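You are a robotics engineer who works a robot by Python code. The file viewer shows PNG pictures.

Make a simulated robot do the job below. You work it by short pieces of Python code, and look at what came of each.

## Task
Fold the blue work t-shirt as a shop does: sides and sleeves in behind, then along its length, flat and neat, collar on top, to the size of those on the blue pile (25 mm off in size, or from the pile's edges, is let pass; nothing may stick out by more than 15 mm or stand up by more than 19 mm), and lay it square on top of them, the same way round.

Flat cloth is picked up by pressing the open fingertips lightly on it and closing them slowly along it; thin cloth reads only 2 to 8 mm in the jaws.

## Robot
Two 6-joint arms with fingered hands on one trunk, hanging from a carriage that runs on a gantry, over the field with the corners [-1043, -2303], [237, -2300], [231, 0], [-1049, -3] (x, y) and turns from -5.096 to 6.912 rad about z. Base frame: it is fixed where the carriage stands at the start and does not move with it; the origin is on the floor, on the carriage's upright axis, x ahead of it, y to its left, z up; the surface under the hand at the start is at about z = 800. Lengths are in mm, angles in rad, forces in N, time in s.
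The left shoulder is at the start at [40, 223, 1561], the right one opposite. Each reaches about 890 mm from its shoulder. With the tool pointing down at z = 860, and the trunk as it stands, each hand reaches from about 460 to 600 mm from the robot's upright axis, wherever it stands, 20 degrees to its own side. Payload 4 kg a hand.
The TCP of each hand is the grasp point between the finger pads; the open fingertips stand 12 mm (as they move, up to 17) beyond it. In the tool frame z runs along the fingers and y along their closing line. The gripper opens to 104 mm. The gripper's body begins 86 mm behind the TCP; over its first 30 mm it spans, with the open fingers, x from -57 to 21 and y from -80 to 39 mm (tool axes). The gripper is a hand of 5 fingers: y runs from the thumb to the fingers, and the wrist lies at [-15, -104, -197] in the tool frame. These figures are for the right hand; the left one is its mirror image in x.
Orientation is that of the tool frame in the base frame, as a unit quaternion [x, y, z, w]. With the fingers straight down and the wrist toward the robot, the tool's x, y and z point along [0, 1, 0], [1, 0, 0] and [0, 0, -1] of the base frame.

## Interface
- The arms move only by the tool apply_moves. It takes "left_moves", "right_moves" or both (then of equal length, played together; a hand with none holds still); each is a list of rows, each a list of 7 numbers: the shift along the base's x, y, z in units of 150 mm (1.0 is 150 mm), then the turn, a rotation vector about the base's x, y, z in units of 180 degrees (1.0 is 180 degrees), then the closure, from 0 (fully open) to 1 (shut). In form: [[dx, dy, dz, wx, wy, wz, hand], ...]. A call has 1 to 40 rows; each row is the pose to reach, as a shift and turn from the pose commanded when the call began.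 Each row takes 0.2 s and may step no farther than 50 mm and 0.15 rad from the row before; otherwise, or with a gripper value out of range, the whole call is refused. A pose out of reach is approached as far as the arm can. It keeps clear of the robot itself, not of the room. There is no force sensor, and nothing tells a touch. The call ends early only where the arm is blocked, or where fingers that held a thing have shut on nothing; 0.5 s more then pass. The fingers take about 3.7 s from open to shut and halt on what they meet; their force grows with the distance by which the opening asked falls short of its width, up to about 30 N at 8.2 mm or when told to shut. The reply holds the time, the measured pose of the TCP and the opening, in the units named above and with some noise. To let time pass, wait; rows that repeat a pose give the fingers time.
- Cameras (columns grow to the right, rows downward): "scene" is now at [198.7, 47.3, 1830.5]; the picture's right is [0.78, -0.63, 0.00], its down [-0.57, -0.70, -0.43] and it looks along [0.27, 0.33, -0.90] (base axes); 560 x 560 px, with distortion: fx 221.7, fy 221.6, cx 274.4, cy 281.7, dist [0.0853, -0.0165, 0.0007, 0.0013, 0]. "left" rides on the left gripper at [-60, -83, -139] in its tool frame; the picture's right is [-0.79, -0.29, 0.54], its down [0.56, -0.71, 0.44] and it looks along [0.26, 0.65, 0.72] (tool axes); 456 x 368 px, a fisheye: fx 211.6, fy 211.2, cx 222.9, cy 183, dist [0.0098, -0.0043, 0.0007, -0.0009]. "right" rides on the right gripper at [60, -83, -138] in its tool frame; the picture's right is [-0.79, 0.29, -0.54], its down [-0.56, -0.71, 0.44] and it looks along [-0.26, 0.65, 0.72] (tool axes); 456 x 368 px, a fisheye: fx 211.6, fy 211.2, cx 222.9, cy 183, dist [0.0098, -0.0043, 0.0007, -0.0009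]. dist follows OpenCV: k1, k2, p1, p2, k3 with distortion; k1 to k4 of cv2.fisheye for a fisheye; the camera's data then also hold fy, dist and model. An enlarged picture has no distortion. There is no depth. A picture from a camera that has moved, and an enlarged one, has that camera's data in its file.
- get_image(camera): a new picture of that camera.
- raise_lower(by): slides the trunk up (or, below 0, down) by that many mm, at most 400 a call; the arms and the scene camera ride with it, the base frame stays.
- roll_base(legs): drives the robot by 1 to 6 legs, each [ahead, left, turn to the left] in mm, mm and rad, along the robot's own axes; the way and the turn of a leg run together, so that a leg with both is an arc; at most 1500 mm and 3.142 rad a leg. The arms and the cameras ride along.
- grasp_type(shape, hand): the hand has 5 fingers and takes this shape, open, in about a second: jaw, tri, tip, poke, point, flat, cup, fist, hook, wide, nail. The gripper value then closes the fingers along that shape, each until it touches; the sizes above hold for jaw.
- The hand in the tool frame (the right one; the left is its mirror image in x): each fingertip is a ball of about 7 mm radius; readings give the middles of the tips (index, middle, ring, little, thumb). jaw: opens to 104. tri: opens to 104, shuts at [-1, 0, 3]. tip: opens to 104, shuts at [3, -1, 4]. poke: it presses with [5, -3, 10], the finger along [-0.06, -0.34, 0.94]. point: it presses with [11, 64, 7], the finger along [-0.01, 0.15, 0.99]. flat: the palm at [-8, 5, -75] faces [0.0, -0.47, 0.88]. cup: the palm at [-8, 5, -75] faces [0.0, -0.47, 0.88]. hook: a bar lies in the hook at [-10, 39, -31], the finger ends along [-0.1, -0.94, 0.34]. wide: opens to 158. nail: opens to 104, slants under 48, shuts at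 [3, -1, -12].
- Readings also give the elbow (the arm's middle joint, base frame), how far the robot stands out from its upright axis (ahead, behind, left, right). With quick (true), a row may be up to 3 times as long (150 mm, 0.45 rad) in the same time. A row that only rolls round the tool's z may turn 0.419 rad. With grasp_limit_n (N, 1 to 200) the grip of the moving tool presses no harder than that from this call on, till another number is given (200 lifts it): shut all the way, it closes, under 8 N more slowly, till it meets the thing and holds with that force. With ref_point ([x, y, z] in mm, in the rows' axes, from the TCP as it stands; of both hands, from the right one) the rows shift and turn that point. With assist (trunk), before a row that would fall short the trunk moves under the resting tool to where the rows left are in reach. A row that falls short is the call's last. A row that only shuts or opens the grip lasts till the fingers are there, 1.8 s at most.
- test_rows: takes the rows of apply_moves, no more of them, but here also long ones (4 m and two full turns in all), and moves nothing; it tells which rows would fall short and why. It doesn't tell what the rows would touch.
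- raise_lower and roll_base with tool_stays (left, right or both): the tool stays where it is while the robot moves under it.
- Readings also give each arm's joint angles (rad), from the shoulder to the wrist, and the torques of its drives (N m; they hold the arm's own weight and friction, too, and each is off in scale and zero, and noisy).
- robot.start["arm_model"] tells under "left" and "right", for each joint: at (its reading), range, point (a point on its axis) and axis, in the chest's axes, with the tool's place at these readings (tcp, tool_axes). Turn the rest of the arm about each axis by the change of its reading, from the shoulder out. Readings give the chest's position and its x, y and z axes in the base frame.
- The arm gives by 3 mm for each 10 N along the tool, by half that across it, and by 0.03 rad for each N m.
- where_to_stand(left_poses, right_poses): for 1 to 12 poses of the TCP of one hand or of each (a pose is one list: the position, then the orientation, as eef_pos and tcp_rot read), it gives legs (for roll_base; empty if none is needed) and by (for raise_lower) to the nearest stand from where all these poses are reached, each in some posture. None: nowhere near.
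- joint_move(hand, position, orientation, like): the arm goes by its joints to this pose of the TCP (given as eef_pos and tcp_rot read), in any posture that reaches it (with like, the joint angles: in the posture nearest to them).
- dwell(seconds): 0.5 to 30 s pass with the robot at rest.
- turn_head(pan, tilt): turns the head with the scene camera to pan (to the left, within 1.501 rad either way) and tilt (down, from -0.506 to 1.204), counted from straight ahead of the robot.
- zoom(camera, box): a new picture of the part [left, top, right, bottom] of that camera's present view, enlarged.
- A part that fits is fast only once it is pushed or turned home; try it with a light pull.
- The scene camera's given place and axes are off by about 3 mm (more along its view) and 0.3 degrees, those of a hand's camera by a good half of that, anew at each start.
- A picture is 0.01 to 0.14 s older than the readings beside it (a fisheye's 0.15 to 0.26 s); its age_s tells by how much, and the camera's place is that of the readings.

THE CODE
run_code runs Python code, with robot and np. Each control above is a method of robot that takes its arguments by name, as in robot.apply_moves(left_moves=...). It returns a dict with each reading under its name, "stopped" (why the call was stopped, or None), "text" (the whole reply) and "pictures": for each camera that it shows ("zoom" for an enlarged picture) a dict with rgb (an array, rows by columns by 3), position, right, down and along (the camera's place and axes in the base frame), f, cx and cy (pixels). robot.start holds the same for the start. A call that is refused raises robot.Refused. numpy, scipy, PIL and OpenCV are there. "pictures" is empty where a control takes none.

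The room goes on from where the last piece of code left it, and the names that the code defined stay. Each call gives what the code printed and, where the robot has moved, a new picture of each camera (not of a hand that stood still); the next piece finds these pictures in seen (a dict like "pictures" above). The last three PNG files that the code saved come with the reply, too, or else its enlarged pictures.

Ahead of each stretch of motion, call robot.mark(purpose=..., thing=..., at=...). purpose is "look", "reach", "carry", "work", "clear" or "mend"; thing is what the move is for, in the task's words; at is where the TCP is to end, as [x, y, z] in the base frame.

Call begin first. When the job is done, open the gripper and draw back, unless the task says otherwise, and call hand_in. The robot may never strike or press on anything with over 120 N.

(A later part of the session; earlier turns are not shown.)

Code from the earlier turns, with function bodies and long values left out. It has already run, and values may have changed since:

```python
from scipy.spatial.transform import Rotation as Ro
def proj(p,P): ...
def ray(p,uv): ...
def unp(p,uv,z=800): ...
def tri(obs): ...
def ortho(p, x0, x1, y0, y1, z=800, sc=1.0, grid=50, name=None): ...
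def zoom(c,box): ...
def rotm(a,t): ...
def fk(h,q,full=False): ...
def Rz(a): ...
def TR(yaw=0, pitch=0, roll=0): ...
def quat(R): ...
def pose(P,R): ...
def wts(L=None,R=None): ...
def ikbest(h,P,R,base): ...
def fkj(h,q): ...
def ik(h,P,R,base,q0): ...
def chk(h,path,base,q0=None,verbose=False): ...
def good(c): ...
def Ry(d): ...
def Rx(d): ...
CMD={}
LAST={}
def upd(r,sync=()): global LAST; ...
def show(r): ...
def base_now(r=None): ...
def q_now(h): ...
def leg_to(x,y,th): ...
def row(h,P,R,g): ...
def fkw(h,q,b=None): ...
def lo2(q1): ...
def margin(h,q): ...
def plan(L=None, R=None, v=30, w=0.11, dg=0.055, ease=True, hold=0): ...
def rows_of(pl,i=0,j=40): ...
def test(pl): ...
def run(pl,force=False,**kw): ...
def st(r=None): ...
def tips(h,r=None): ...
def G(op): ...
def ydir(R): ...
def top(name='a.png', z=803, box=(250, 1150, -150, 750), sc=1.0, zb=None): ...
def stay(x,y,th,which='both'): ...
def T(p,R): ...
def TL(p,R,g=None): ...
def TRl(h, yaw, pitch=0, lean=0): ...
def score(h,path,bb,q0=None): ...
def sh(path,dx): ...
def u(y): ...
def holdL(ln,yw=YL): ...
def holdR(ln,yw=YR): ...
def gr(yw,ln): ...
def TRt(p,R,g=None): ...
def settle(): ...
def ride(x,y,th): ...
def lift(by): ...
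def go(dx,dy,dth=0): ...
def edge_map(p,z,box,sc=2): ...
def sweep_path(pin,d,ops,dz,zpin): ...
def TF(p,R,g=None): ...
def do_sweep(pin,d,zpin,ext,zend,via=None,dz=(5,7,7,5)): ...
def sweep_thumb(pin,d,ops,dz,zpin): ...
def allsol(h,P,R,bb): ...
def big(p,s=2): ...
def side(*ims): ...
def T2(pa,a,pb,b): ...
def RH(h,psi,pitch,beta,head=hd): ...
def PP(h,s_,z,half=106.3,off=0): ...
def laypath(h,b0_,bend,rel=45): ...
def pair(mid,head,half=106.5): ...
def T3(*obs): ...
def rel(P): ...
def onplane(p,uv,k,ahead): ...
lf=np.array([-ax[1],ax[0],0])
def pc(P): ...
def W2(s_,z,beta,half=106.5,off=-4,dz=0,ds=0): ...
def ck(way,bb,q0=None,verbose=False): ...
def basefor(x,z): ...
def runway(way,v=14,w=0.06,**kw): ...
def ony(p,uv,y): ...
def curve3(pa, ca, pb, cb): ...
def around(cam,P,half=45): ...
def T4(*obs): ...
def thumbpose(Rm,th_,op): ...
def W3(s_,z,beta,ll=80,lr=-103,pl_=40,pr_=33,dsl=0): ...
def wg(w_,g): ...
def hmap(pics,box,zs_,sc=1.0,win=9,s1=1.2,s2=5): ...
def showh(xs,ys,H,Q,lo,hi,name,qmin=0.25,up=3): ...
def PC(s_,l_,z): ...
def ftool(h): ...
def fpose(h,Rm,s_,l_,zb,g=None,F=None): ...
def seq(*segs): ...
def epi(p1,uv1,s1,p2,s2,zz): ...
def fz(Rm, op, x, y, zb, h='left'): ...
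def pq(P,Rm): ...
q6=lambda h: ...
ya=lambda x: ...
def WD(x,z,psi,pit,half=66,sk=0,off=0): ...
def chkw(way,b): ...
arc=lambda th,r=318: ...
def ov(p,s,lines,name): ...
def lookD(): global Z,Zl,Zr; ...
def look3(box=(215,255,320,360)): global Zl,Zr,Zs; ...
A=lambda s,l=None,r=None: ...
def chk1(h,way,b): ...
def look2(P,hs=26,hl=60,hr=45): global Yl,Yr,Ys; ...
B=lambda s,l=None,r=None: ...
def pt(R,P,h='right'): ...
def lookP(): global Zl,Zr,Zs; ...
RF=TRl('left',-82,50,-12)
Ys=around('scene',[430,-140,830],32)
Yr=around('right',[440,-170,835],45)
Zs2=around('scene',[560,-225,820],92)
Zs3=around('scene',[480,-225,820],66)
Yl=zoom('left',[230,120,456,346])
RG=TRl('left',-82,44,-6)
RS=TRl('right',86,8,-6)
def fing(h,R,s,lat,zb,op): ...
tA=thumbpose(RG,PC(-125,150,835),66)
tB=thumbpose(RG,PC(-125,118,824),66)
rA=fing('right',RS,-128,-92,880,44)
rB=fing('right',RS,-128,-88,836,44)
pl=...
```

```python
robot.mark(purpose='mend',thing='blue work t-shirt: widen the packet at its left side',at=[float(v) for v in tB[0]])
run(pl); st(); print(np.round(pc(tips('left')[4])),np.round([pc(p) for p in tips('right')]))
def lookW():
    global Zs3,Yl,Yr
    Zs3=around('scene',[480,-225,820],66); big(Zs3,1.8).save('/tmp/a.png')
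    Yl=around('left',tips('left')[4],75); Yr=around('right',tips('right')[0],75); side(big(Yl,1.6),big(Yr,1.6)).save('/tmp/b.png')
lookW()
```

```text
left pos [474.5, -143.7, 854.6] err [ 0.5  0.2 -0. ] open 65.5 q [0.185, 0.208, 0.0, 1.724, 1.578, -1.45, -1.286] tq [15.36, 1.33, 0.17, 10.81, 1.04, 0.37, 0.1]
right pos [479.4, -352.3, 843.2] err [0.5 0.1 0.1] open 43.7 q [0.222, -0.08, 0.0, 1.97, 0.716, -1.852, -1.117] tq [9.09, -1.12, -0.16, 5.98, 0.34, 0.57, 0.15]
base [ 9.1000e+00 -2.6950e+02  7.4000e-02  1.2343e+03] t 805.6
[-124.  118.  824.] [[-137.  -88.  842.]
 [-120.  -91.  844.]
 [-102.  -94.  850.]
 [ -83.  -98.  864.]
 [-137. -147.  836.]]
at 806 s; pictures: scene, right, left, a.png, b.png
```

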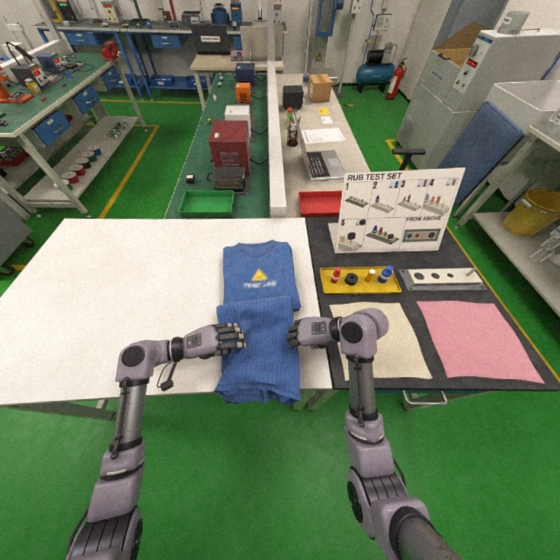

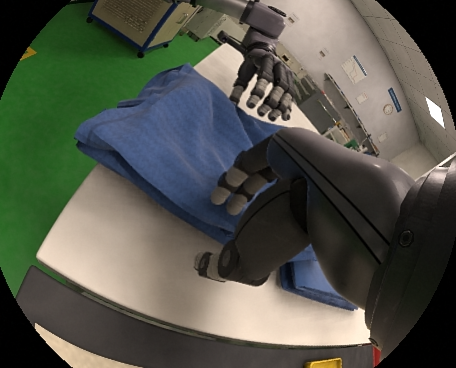

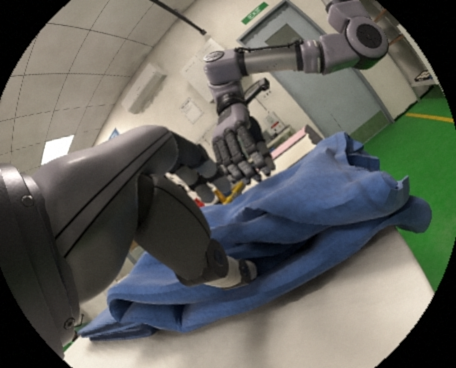

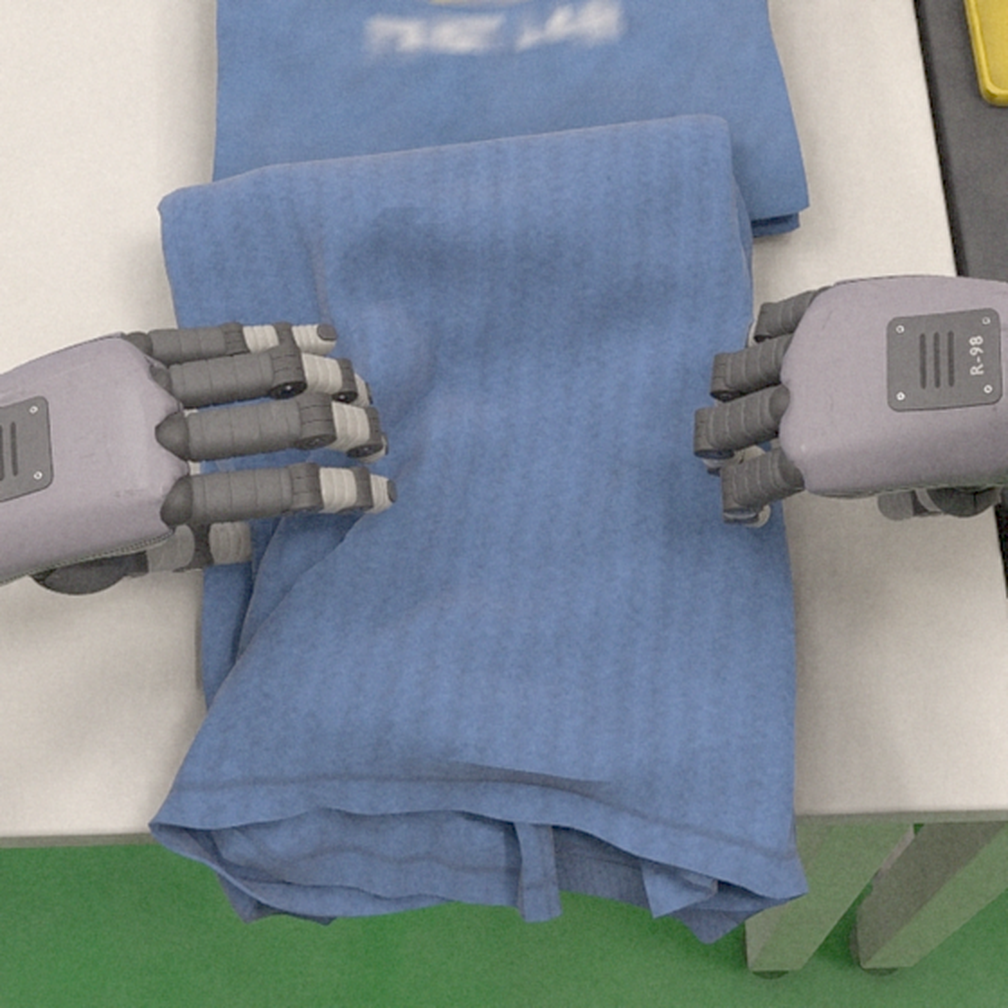

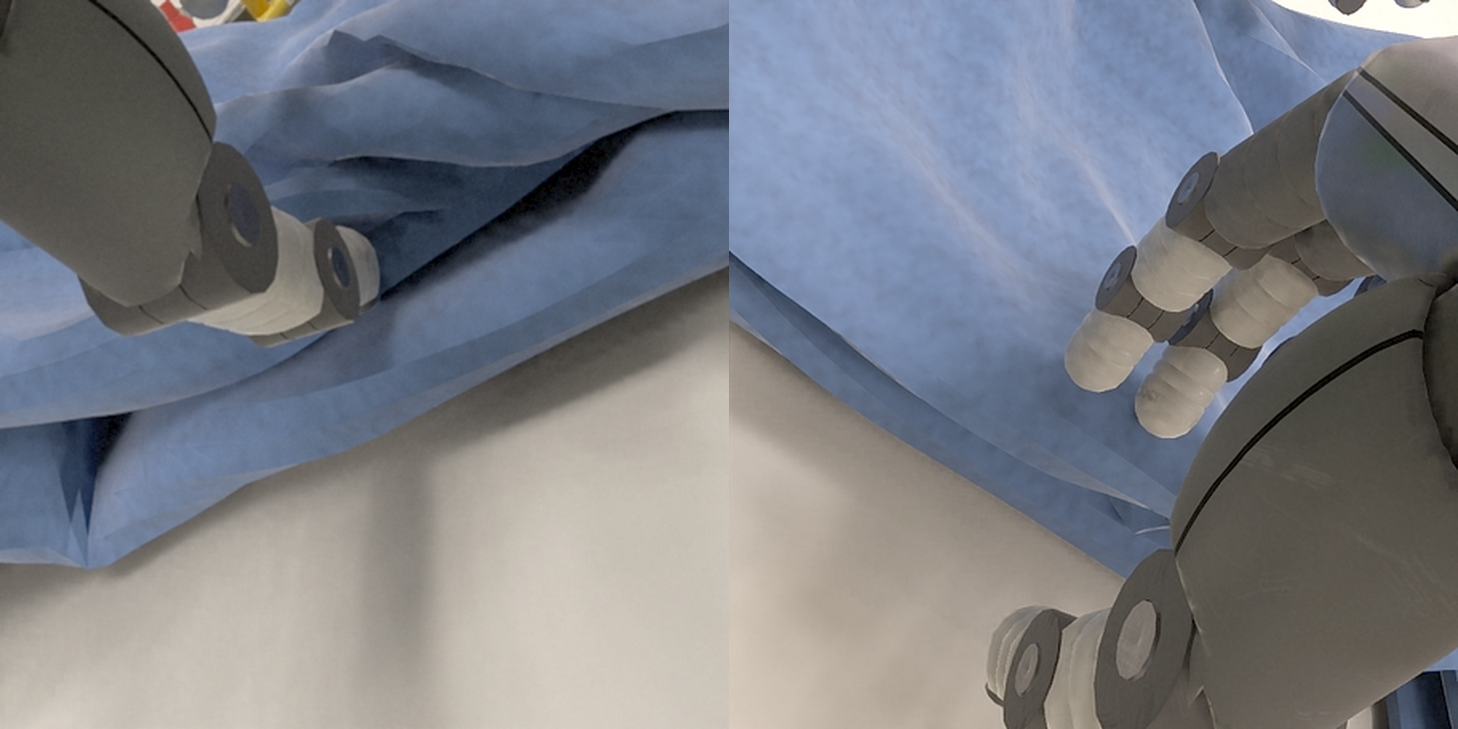

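```python
rC=fing('right',RS,-128,-80,815,44)
run(plan(L=[thumbpose(RG,PC(-125,114,817),66),thumbpose(RG,PC(-125,112,813),66)],R=[fing('right',RS,-128,-81,824,44),rC],v=6)); st()
run(plan(L=[thumbpose(RG,PC(-125,150,813),66)],v=6)); st(); lookW()
```

```text
left pos [474.9, -149.8, 844.5] err [0.4 0.1 0.9] open 65.3 q [0.183, 0.185, 0.0, 1.7, 1.559, -1.454, -1.312] tq [14.12, 1.53, 0.13, 10.69, 0.84, 0.27, 0.04]
right pos [478.9, -344.4, 822.6] err [0.6 0.1 0.5] open 43.7 q [0.201, -0.108, 0.0, 1.923, 0.677, -1.808, -1.171] tq [8.93, -3.39, -0.47, 5.87, -0.01, 0.41, 0.11]
base [ 9.2000e+00 -2.6960e+02  7.4000e-02  1.2343e+03] t 807.0
left pos [472.3, -112.2, 843.5] err [ 0.7 -0.2 -0.1] open 64.4 q [0.188, 0.291, 0.0, 1.662, 1.669, -1.443, -1.346] tq [14.75, 3.17, -0.09, 10.36, 1.15, 0.27, 0.03]
right pos [479.0, -344.4, 822.6] err [0.7 0.1 0.5] open 43.7 q [0.202, -0.108, 0.0, 1.923, 0.675, -1.808, -1.171] tq [9.5, -3.01, -0.04, 6.95, -0.06, 0.46, 0.27]
base [ 9.1000e+00 -2.6970e+02  7.4000e-02  1.2343e+03] t 809.1
at 809 s; pictures: scene, right, left, a.png, b.png
```

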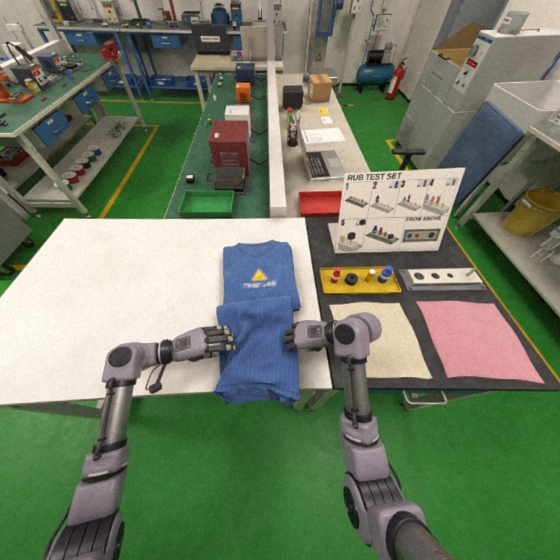

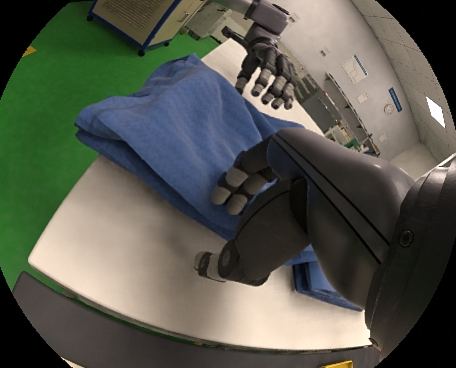

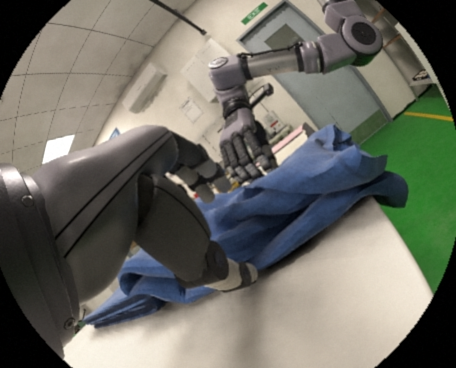

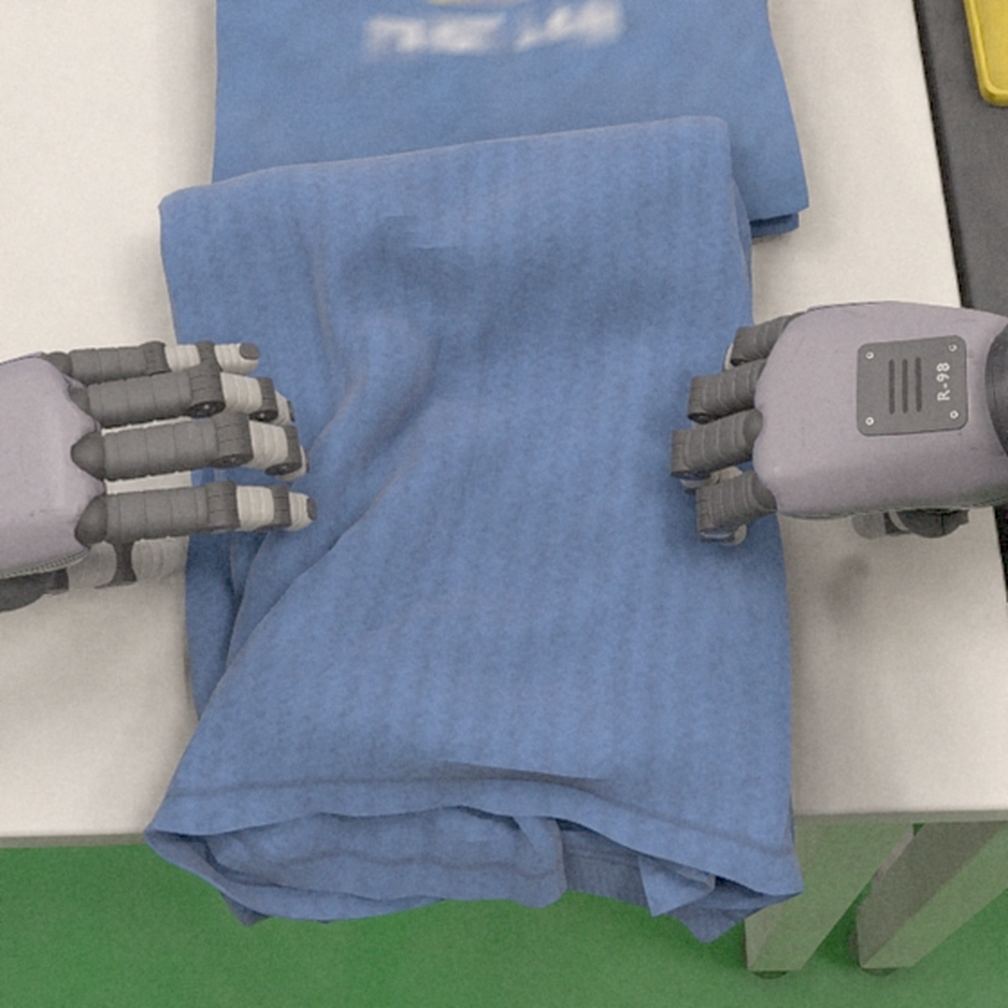

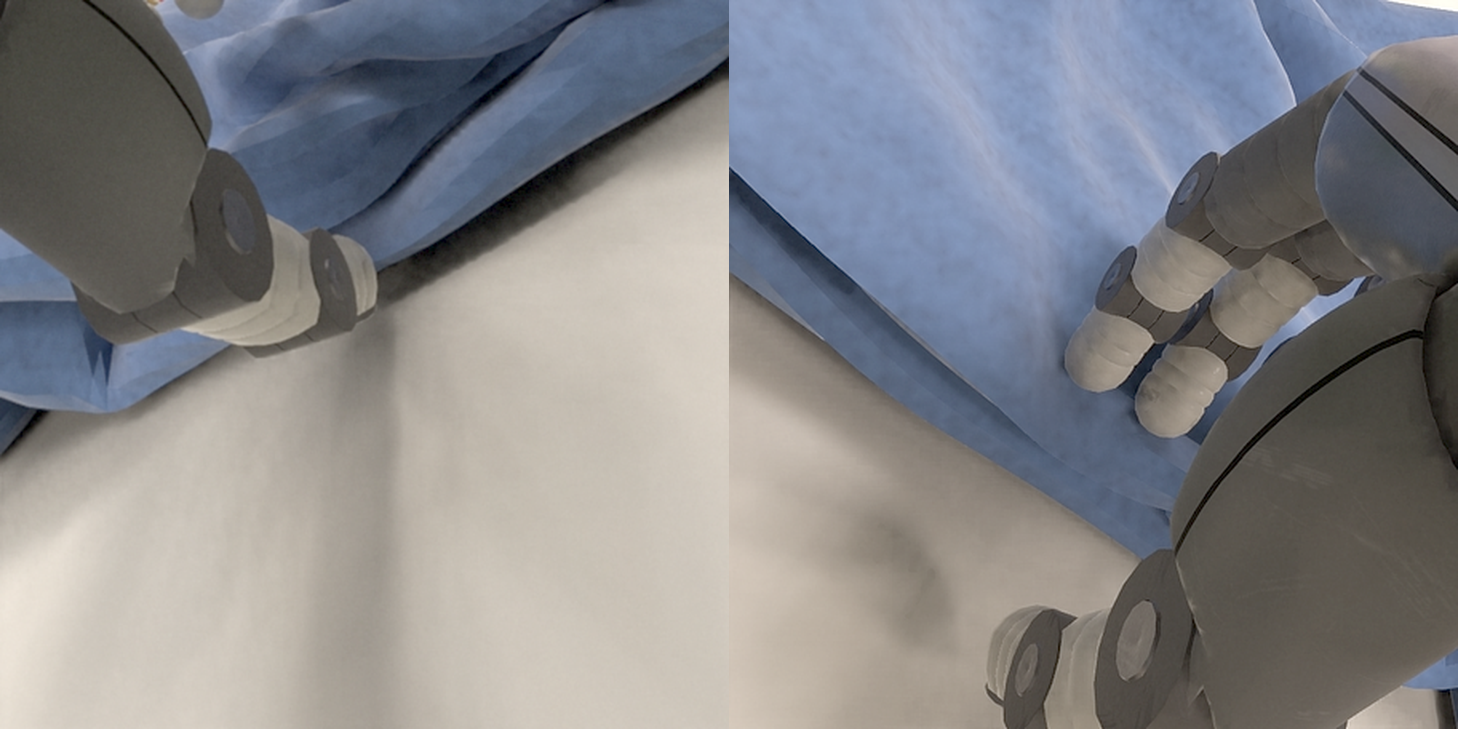

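```python
run(plan(L=[thumbpose(RG,PC(-110,166,822),58),thumbpose(RG,PC(-52,178,832),44)],v=12,dg=0.06)); lookW()
```

```text
at 811 s; pictures: scene, left, a.png, b.png
```

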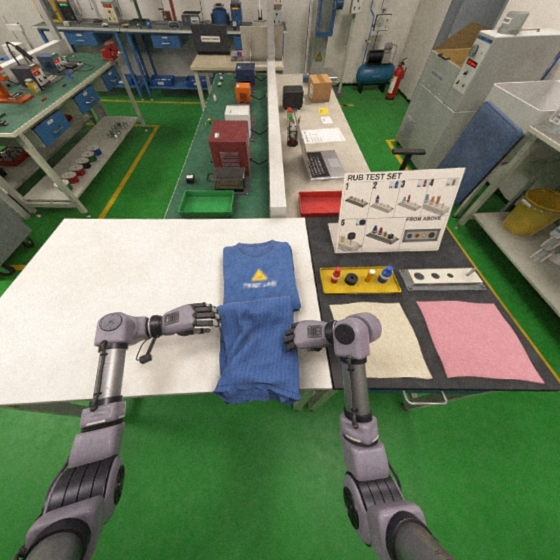

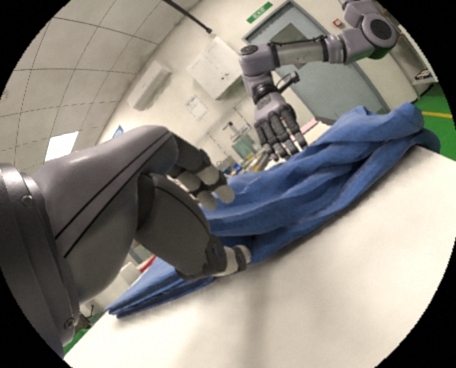

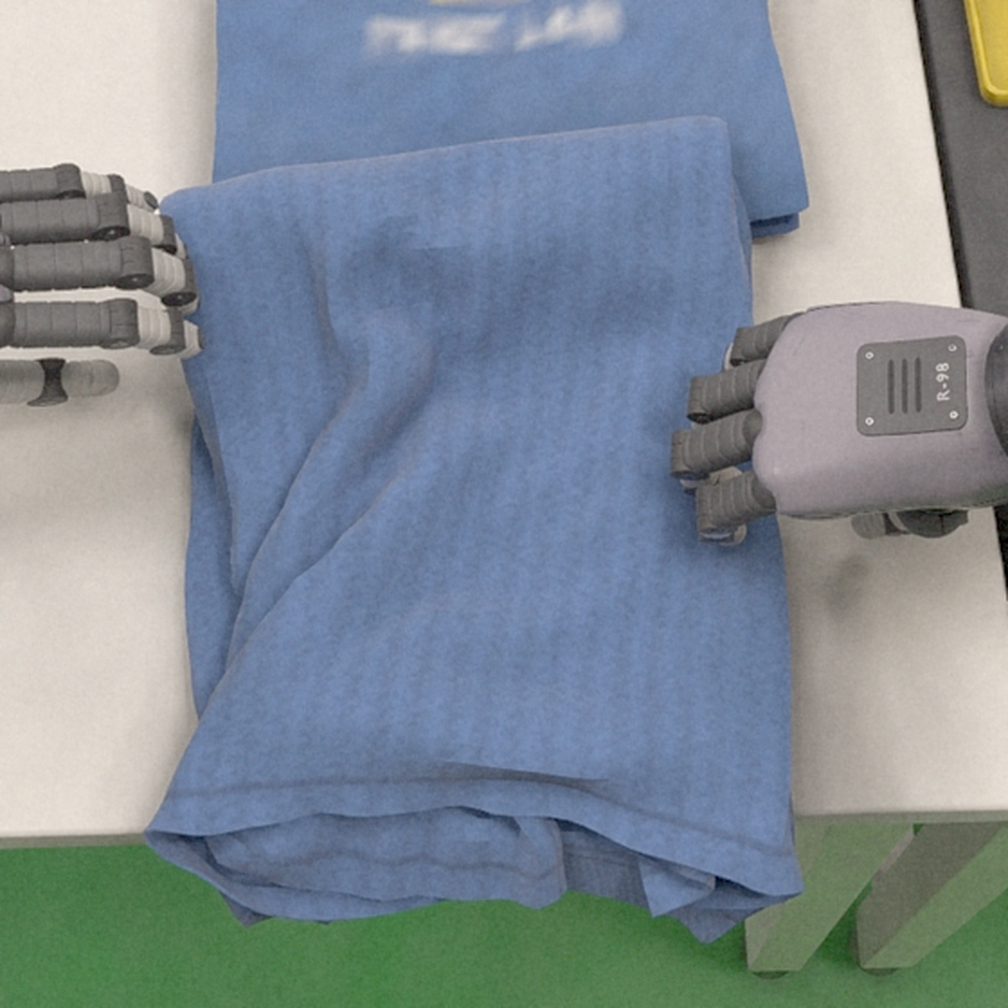

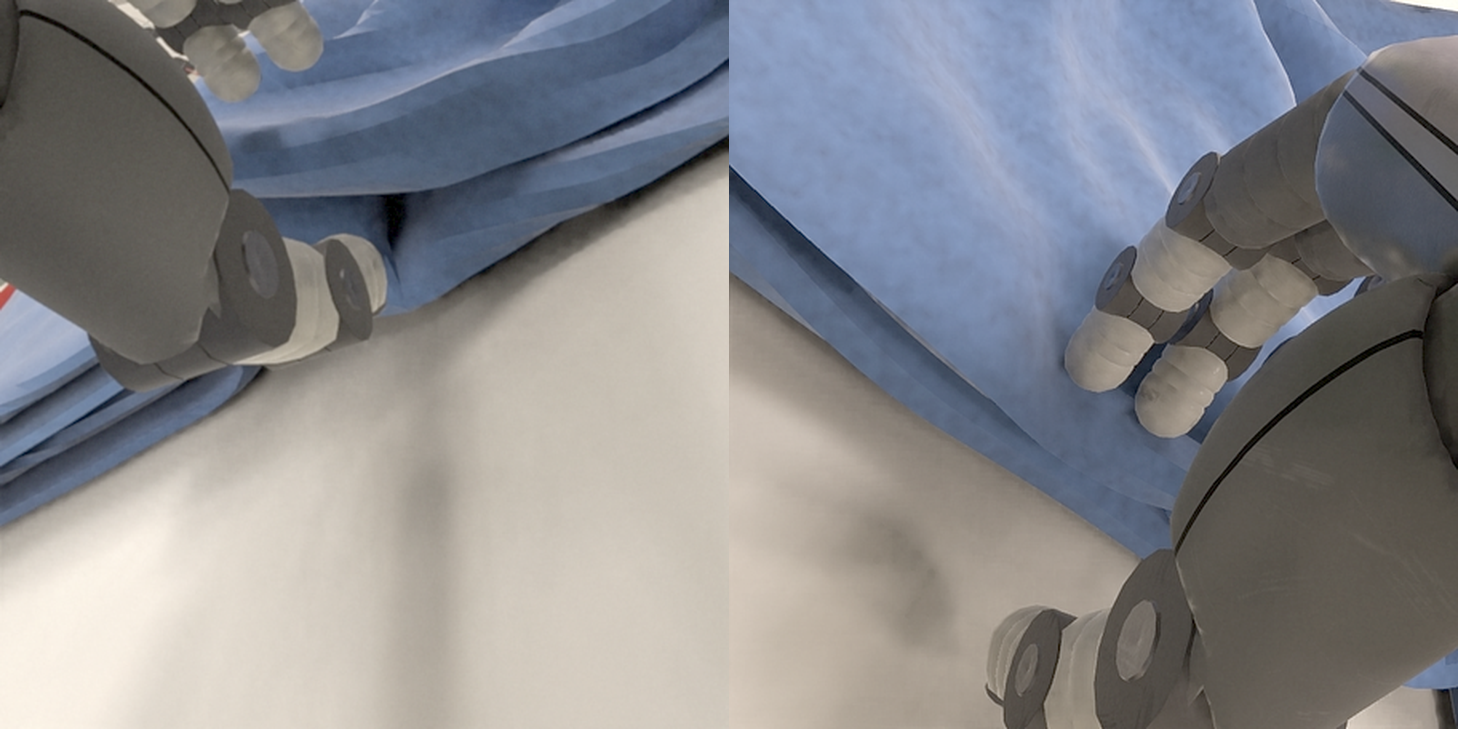

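```python
for uv in [(180,350),(195,410),(215,460),(232,530)]:
    print(uv); epi(Zs3,uv,1.8,Yl,1.6,[815,825,835,845])
for uv,z in [((187,560),808),((192,440),808),((780,560),810),((765,440),812),((162,205),858),((728,125),862),((300,465),855),((250,570),850)]:
    P=unp(Zs3,np.array(uv)/1.8,z); print(uv,np.round(P),np.round(pc(P)))
```

```text
(180, 350)
815 [560. -80. 815.] [361. 301.]
825 [555. -82. 825.] [351. 256.]
835 [551. -85. 835.] [341. 210.]
845 [546. -87. 845.] [330. 164.]
(195, 410)
815 [532. -89. 815.] [459. 227.]
825 [528. -92. 825.] [448. 182.]
835 [524. -94. 835.] [436. 136.]
845 [519. -97. 845.] [424.  90.]
(215, 460)
815 [ 509. -101.  815.] [542. 158.]
825 [ 506. -103.  825.] [529. 114.]
835 [ 502. -105.  835.] [516.  69.]
845 [ 498. -107.  845.] [503.  24.]
(232, 530)
815 [ 479. -111.  815.] [655.  74.]
825 [ 476. -113.  825.] [640.  29.]
835 [ 472. -115.  835.] [625. -16.]
845 [ 469. -117.  845.] [610. -61.]
(187, 560) [469. -92. 808.] [-124.  143.  808.]
(192, 440) [521. -88. 808.] [-72. 143. 808.]
(780, 560) [ 463. -337.  810.] [-149. -101.  810.]
(765, 440) [ 514. -335.  812.] [ -98. -103.  812.]
(162, 205) [609. -75. 858.] [ 16. 150. 858.]
(728, 125) [ 641. -324.  862.] [  30. -102.  862.]
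(300, 465) [ 491. -144.  855.] [-106.   90.  855.]
(250, 570) [ 451. -127.  850.] [-145.  109.  850.]
at 811 s; pictures: none, as the robot has not moved
```

```python
RG2=TRl('left',-82,50,-6)
e=[thumbpose(RG2,PC(-52,150,825),40),thumbpose(RG2,PC(-54,124,825),34),thumbpose(RG2,PC(-72,116,824),28),thumbpose(RG2,PC(-88,112,824),24)]
c=thumbpose(RG2,PC(-88,113,829),0); c=(c[0],RG2,1.0)
run(seq(dict(L=e,v=8,w=0.05,dg=0.04),dict(L=[c],v=6,dg=0.055,ease=False,hold=2))); print(LAST['left_opening'],np.round(pc(c[0])))
run(plan(L=[(c[0]+lf*30+[0,0,5],RG2,1)],v=6)); st(); lookW()
```

```text
7.1 [-88. 110. 837.]
left pos [506.1, -91.9, 841.7] err [ 0.5 -0.  -0.3] open 3.9 q [0.316, 0.311, 0.0, 1.401, 1.801, -1.484, -1.478] tq [17.55, 3.94, 0.06, 10.12, 1.38, 0.07, -0.03]
right pos [478.9, -344.3, 822.6] err [0.6 0.2 0.5] open 43.7 q [0.202, -0.108, 0.0, 1.923, 0.675, -1.808, -1.171] tq [8.69, -3.32, 0.05, 6.12, 0.05, 0.38, 0.15]
base [ 9.0000e+00 -2.6960e+02  7.4000e-02  1.2343e+03] t 817.3
at 818 s; pictures: scene, left, a.png, b.png
```

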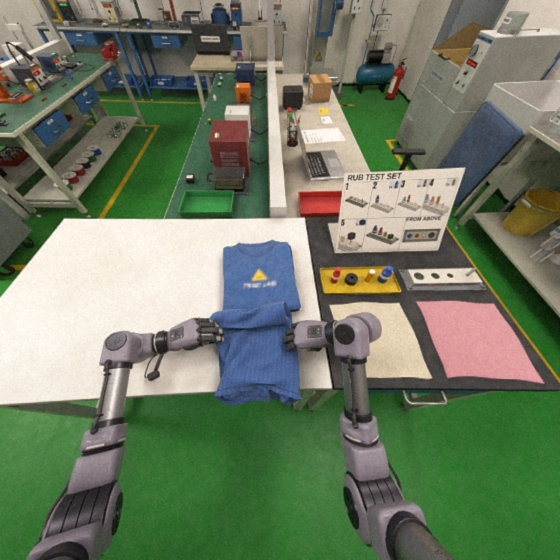

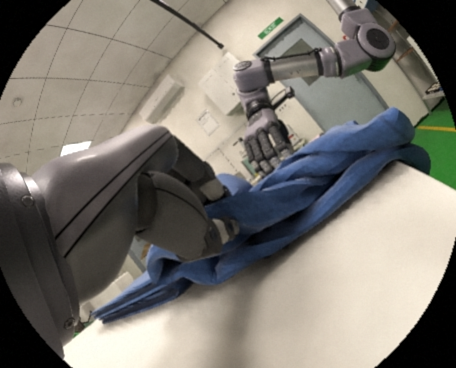

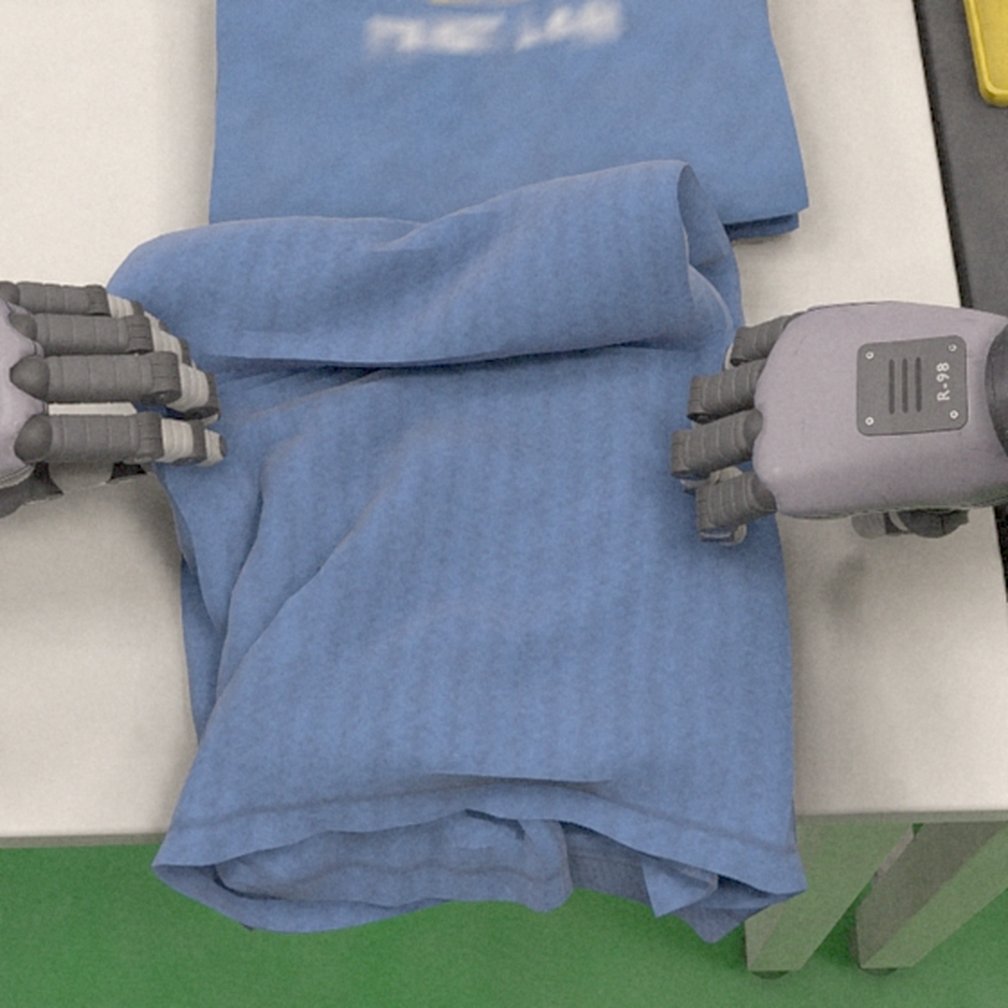

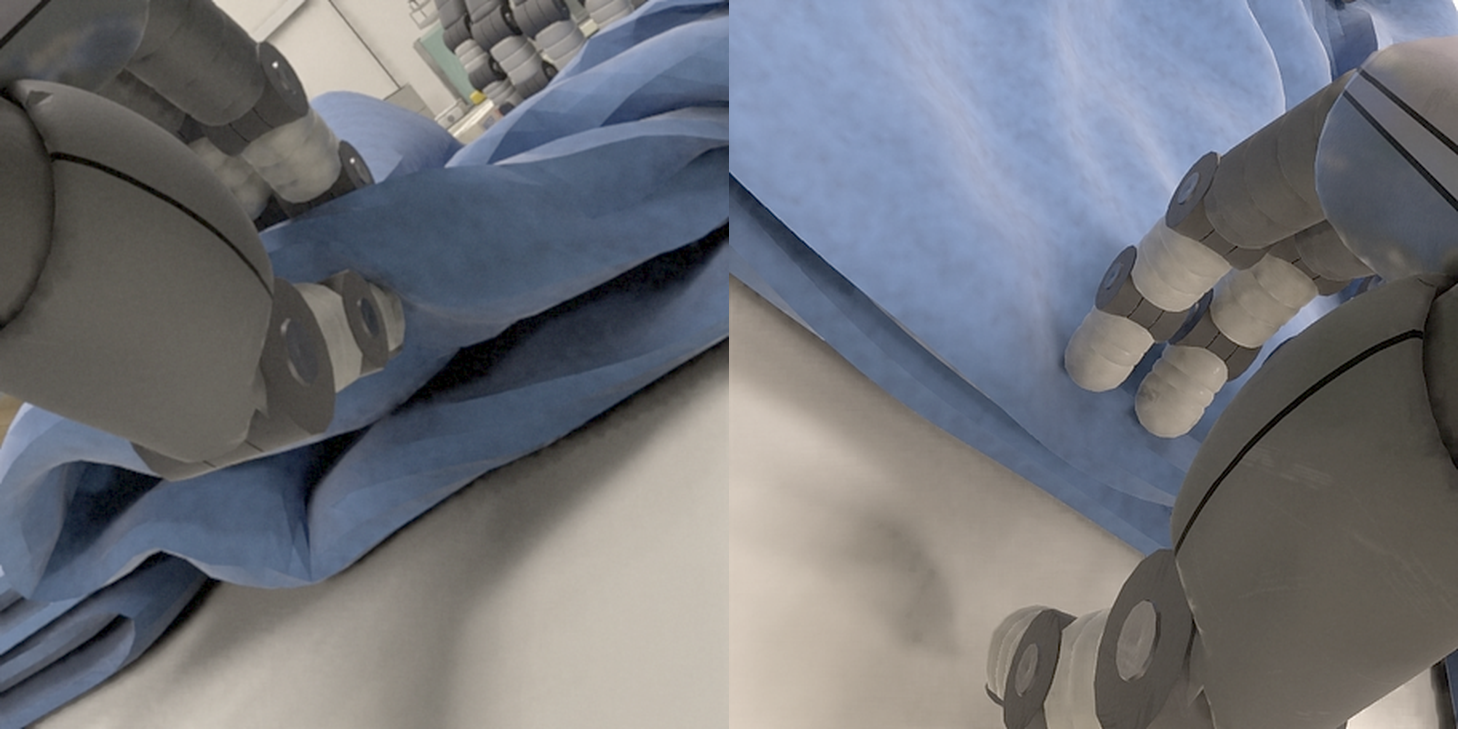

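```python
robot.mark(purpose='clear',thing='blue work t-shirt: let go',at=[440,-40,905])
run(plan(L=[(CMD['left']['P'],RG2,G(24))],R=[(CMD['right']['P']+[0,0,18],None,None)],v=6,dg=0.04,ease=False,hold=2))
b=np.array(basefor(-170,1234)); b0=np.array(base_now()); d=np.r_[b[:2]-b0[:2],0]; print(d)
RL=RH('left',42,66,0); RRr=RH('right',40,66,0)
Lp=np.array([300,-75,880])-d; Rp=np.array([285,-350,880])-d
pl=plan(L=[(CMD['left']['P']+lf*32+[0,0,8],RG2,G(30)),(Lp,RL,G(50))],R=[(CMD['right']['P']+[0,-8,40],None,None),(Rp,RRr,G(50))],v=20,w=0.1); print(test(pl),Lp,Rp)
```

```text
[-179.1         -13.59735234    0.        ]
['every row is in reach'] [479.1        -61.40264766 880.        ] [ 464.1        -336.40264766  880.        ]
at 820 s; pictures: scene, right, left
```

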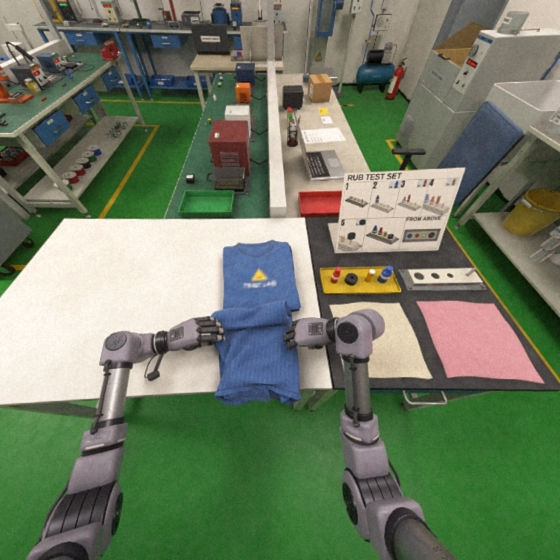

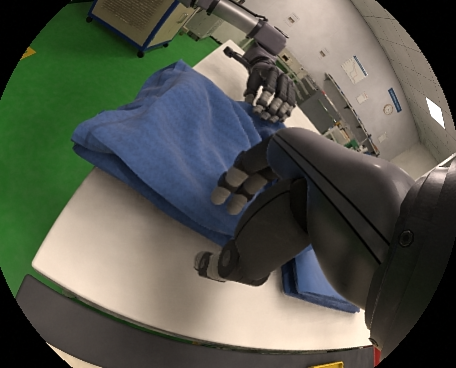

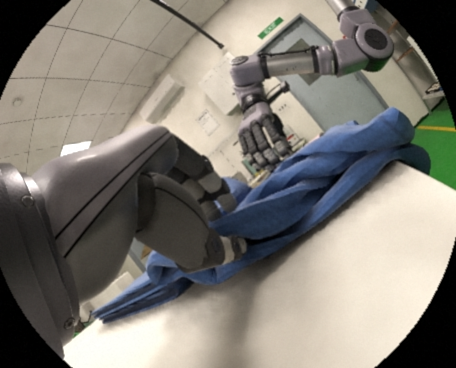

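```python
Lp[2]=Rp[2]=890
robot.mark(purpose='mend',thing='blue work t-shirt: take the hem to open the lengthwise fold',at=[300,-75,890])
run(plan(L=[(CMD['left']['P']+lf*32+[0,0,8],RG2,G(30)),(Lp,RL,G(50))],R=[(CMD['right']['P']+[0,-8,45],None,None),(Rp,RRr,G(50))],v=20,w=0.1))
go(d[0],d[1],b[2]-b0[2]); st()
def lookH():
    global Ys,Yl,Yr
    Ys=around('scene',[365,-225,815],48); big(Ys,1.9).save('/tmp/a.png')
    Yl=around('left',[365,-190,815],85); Yr=around('right',[360,-260,815],85); big(Yl,2).save('/tmp/b.png'); big(Yr,2).save('/tmp/c.png')
lookH()
```

```text
left pos [299.8, -73.6, 890.4] err [0. 0. 0.] open 48.5 q [-0.178, 0.475, 0.0, 1.894, 2.29, -0.586, -1.721] tq [8.7, 5.27, 0.04, 10.86, 0.89, -0.31, 0.07]
right pos [285.7, -348.5, 890.2] err [0. 0. 0.] open 48.8 q [-0.297, 0.185, 0.0, 2.08, 1.855, -0.599, -1.545] tq [3.68, 2.35, -0.32, 6.44, 0.79, -0.05, 0.27]
base [-1.7030e+02 -2.8320e+02  7.7000e-02  1.2343e+03] t 825.7
at 826 s; pictures: scene, right, left, a.png, b.png, c.png
```

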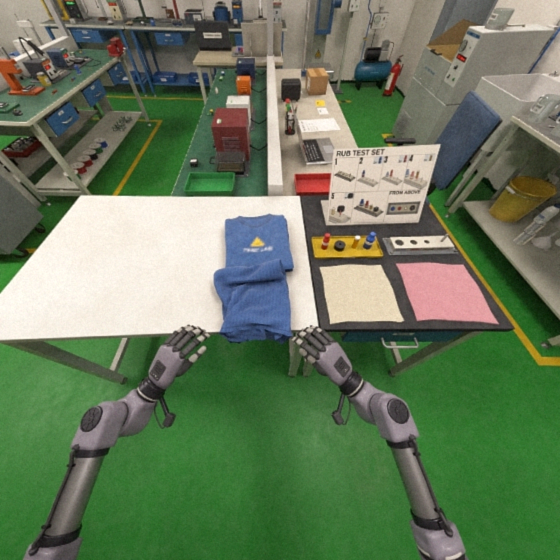

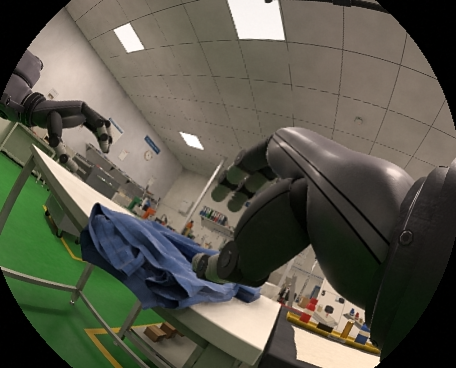

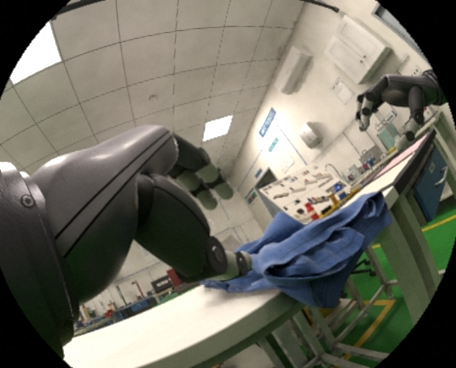

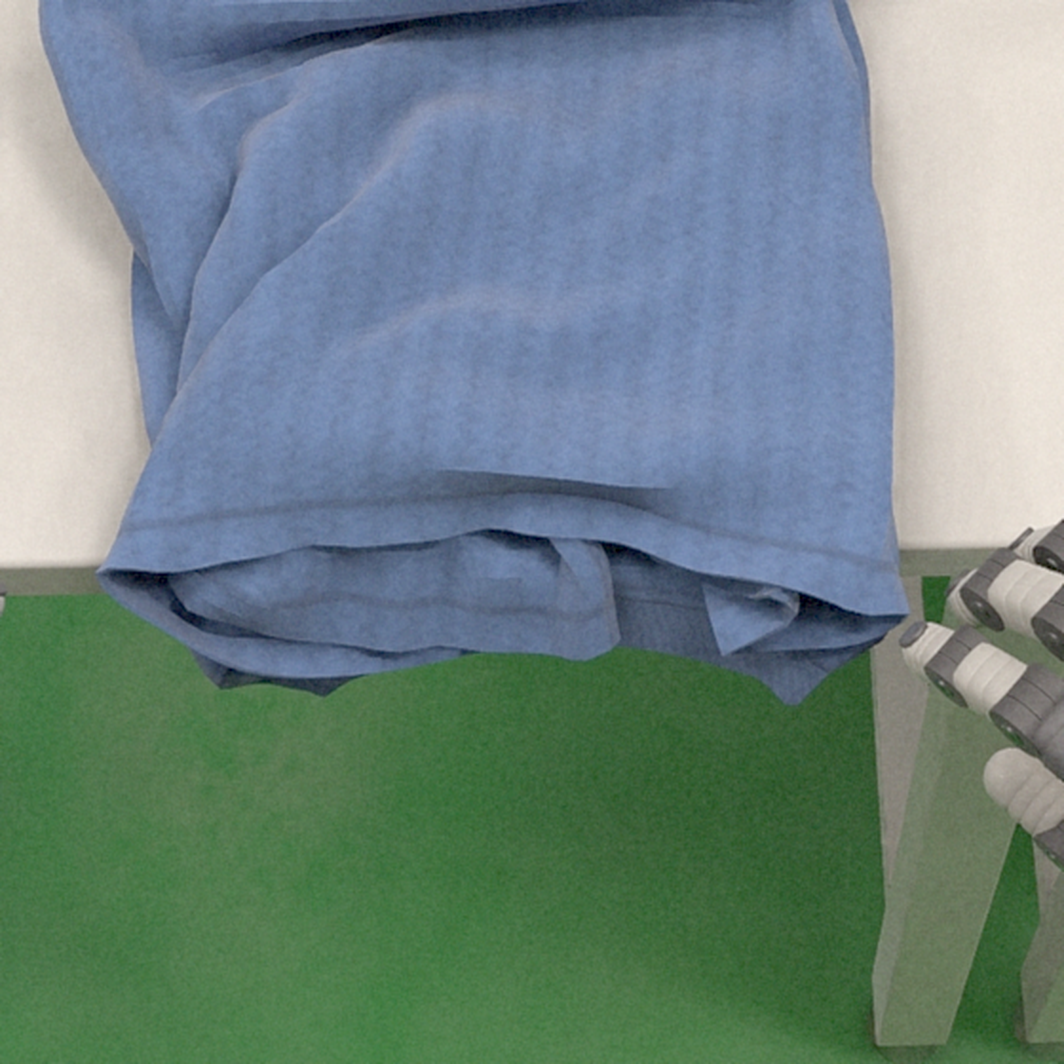

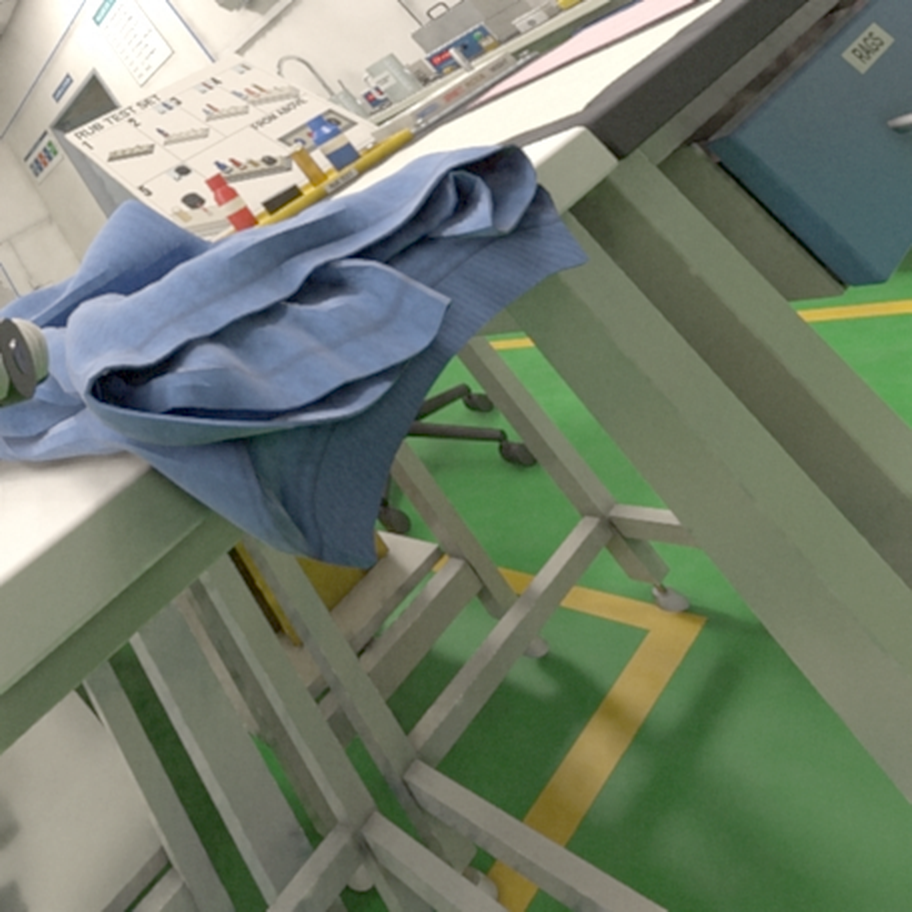

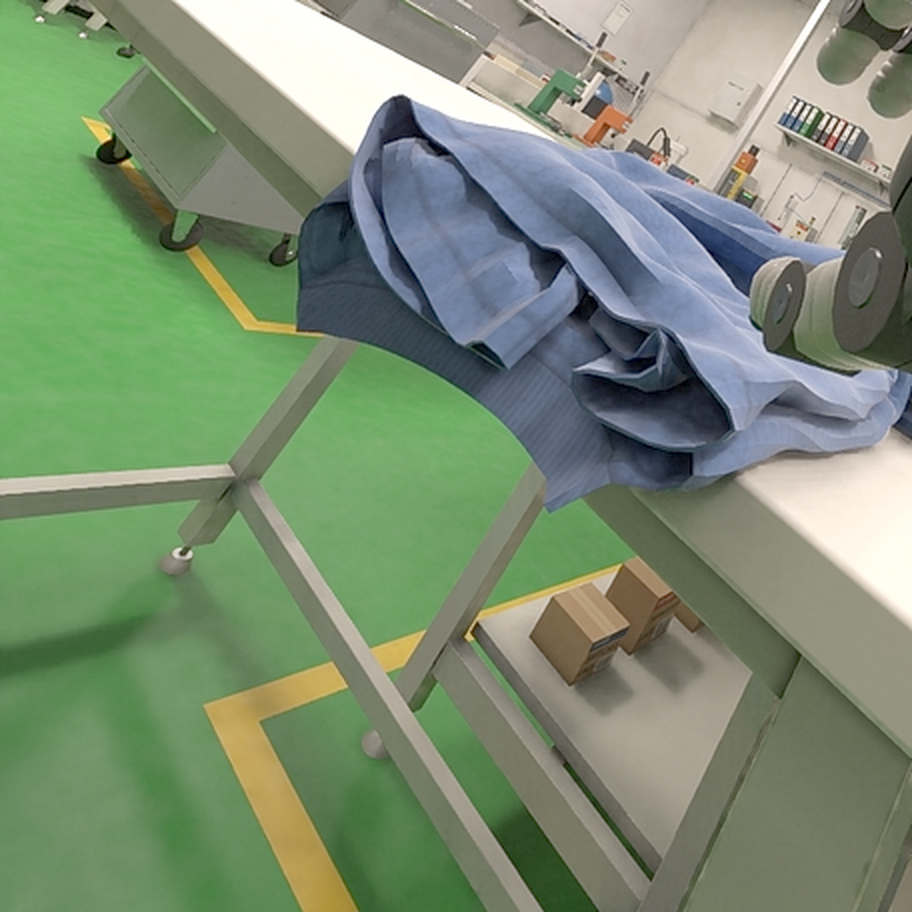

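```python
B=lambda s,l=None,r=None:T4(*([(Ys,s,1.9)]+([(Yl,l,2)] if l else [])+([(Yr,r,2)] if r else [])))
for nm,o in dict(Lcorner=((99,572),(88,390),(400,97)),Linner=((170,588),(150,415),(385,147)),Lsh=((220,688),(290,552),(300,232)),Ltip=((328,695),(372,566),(298,330)),Rtail=((722,655),(445,235),(575,372)),Rcorner=((907,615),(520,147),(733,430)),Rinner=((795,595),(452,172),(660,335)),Rtip=((792,705),(585,262),(548,512)),Rsh=((872,650),(555,205),(692,485)),Ltail=((618,640),(450,300),(505,368))).items():
    P,e=B(*o); print(nm,P,e,np.round(pc(P)))
for uv in [(200,650),(260,672),(200,570)]: print(uv); epi(Ys,uv,1.9,Yl,2,[795,805,815,825,835])
for uv in [(780,648),(830,645),(770,585)]: print(uv); epi(Ys,uv,1.9,Yr,2,[790,800,810,820,830])
```

```text
Lcorner [ 353.  -100.   832.4] 1.9 [-241.  144.  832.]
Linner [ 354.1 -116.   813.3] 3.1 [-241.  127.  813.]
Lsh [ 339.3 -125.5  768.6] 3.5 [-256.  119.  769.]
Ltip [ 346.7 -153.8  743.8] 2.3 [-251.   90.  744.]
Rtail [ 341.9 -277.2  800.7] 14.2 [-265.  -32.  801.]
Rcorner [ 340.6 -336.   815.7] 2.6 [-271.  -91.  816.]
Rinner [ 344.6 -299.3  822.8] 6.2 [-264.  -55.  823.]
Rtip [ 330.1 -302.7  772.2] 2.1 [-279.  -57.  772.]
Rsh [ 341.6 -328.9  792.5] 7.8 [-270.  -84.  792.]
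Ltail [ 346.1 -249.7  785.4] 2.6 [-259.   -5.  785.]
(200, 650)
795 [ 342. -123.  795.] [220. 465.]
805 [ 339. -125.  805.] [212. 432.]
815 [ 335. -127.  815.] [204. 398.]
825 [ 331. -129.  825.] [197. 365.]
835 [ 327. -131.  835.] [189. 332.]
(260, 672)
795 [ 335. -142.  795.] [273. 433.]
805 [ 331. -144.  805.] [264. 400.]
815 [ 328. -145.  815.] [256. 368.]
825 [ 324. -147.  825.] [247. 335.]
835 [ 320. -149.  835.] [239. 302.]
(200, 570)
795 [ 368. -121.  795.] [175. 463.]
805 [ 364. -123.  805.] [169. 433.]
815 [ 360. -125.  815.] [162. 403.]
825 [ 355. -127.  825.] [156. 373.]
835 [ 351. -129.  835.] [150. 343.]
(780, 648)
790 [ 341. -299.  790.] [603. 436.]
800 [ 337. -299.  800.] [614. 403.]
810 [ 333. -298.  810.] [625. 370.]
820 [ 330. -298.  820.] [636. 337.]
830 [ 326. -297.  830.] [648. 304.]
(830, 645)
790 [ 342. -314.  790.] [637. 467.]
800 [ 338. -314.  800.] [648. 433.]
810 [ 334. -313.  810.] [660. 398.]
820 [ 330. -313.  820.] [671. 364.]
830 [ 326. -312.  830.] [682. 330.]
(770, 585)
790 [ 361. -297.  790.] [634. 430.]
800 [ 357. -296.  800.] [644. 399.]
810 [ 353. -296.  810.] [654. 369.]
820 [ 349. -296.  820.] [664. 339.]
830 [ 345. -295.  830.] [674. 308.]
at 826 s; pictures: none, as the robot has not moved
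```

```python
RL=RH('left',38,54,0); RRr=RH('right',34,54,0)
l0=thumbpose(RL,(318,-112,800),56); l1=thumbpose(RL,(339,-126,795),56)
r0=thumbpose(RRr,(312,-320,796),56); r1=thumbpose(RRr,(334,-305,790),56)
robot.mark(purpose='mend',thing='blue work t-shirt: pinch both hem corners',at=[362,-215,824])
run(plan(L=[l0,l1],R=[r0,r1],v=14,w=0.06)); print(np.round(tips('left')),np.round(tips('right')))
Ys=around('scene',[355,-215,815],44); big(Ys,1.7).save('/tmp/a.png')
Yl=around('left',[345,-200,805],80); Yr=around('right',[345,-240,805],80); big(Yl,2).save('/tmp/b.png'); big(Yr,2).save('/tmp/c.png')
```

```text
[[ 369. -157.  852.]
 [ 379. -141.  851.]
 [ 388. -124.  854.]
 [ 391. -102.  861.]
 [ 339. -127.  796.]] [[ 361. -273.  847.]
 [ 372. -287.  847.]
 [ 382. -304.  850.]
 [ 387. -326.  857.]
 [ 333. -305.  792.]]
at 828 s; pictures: scene, right, left, a.png, b.png, c.png
```

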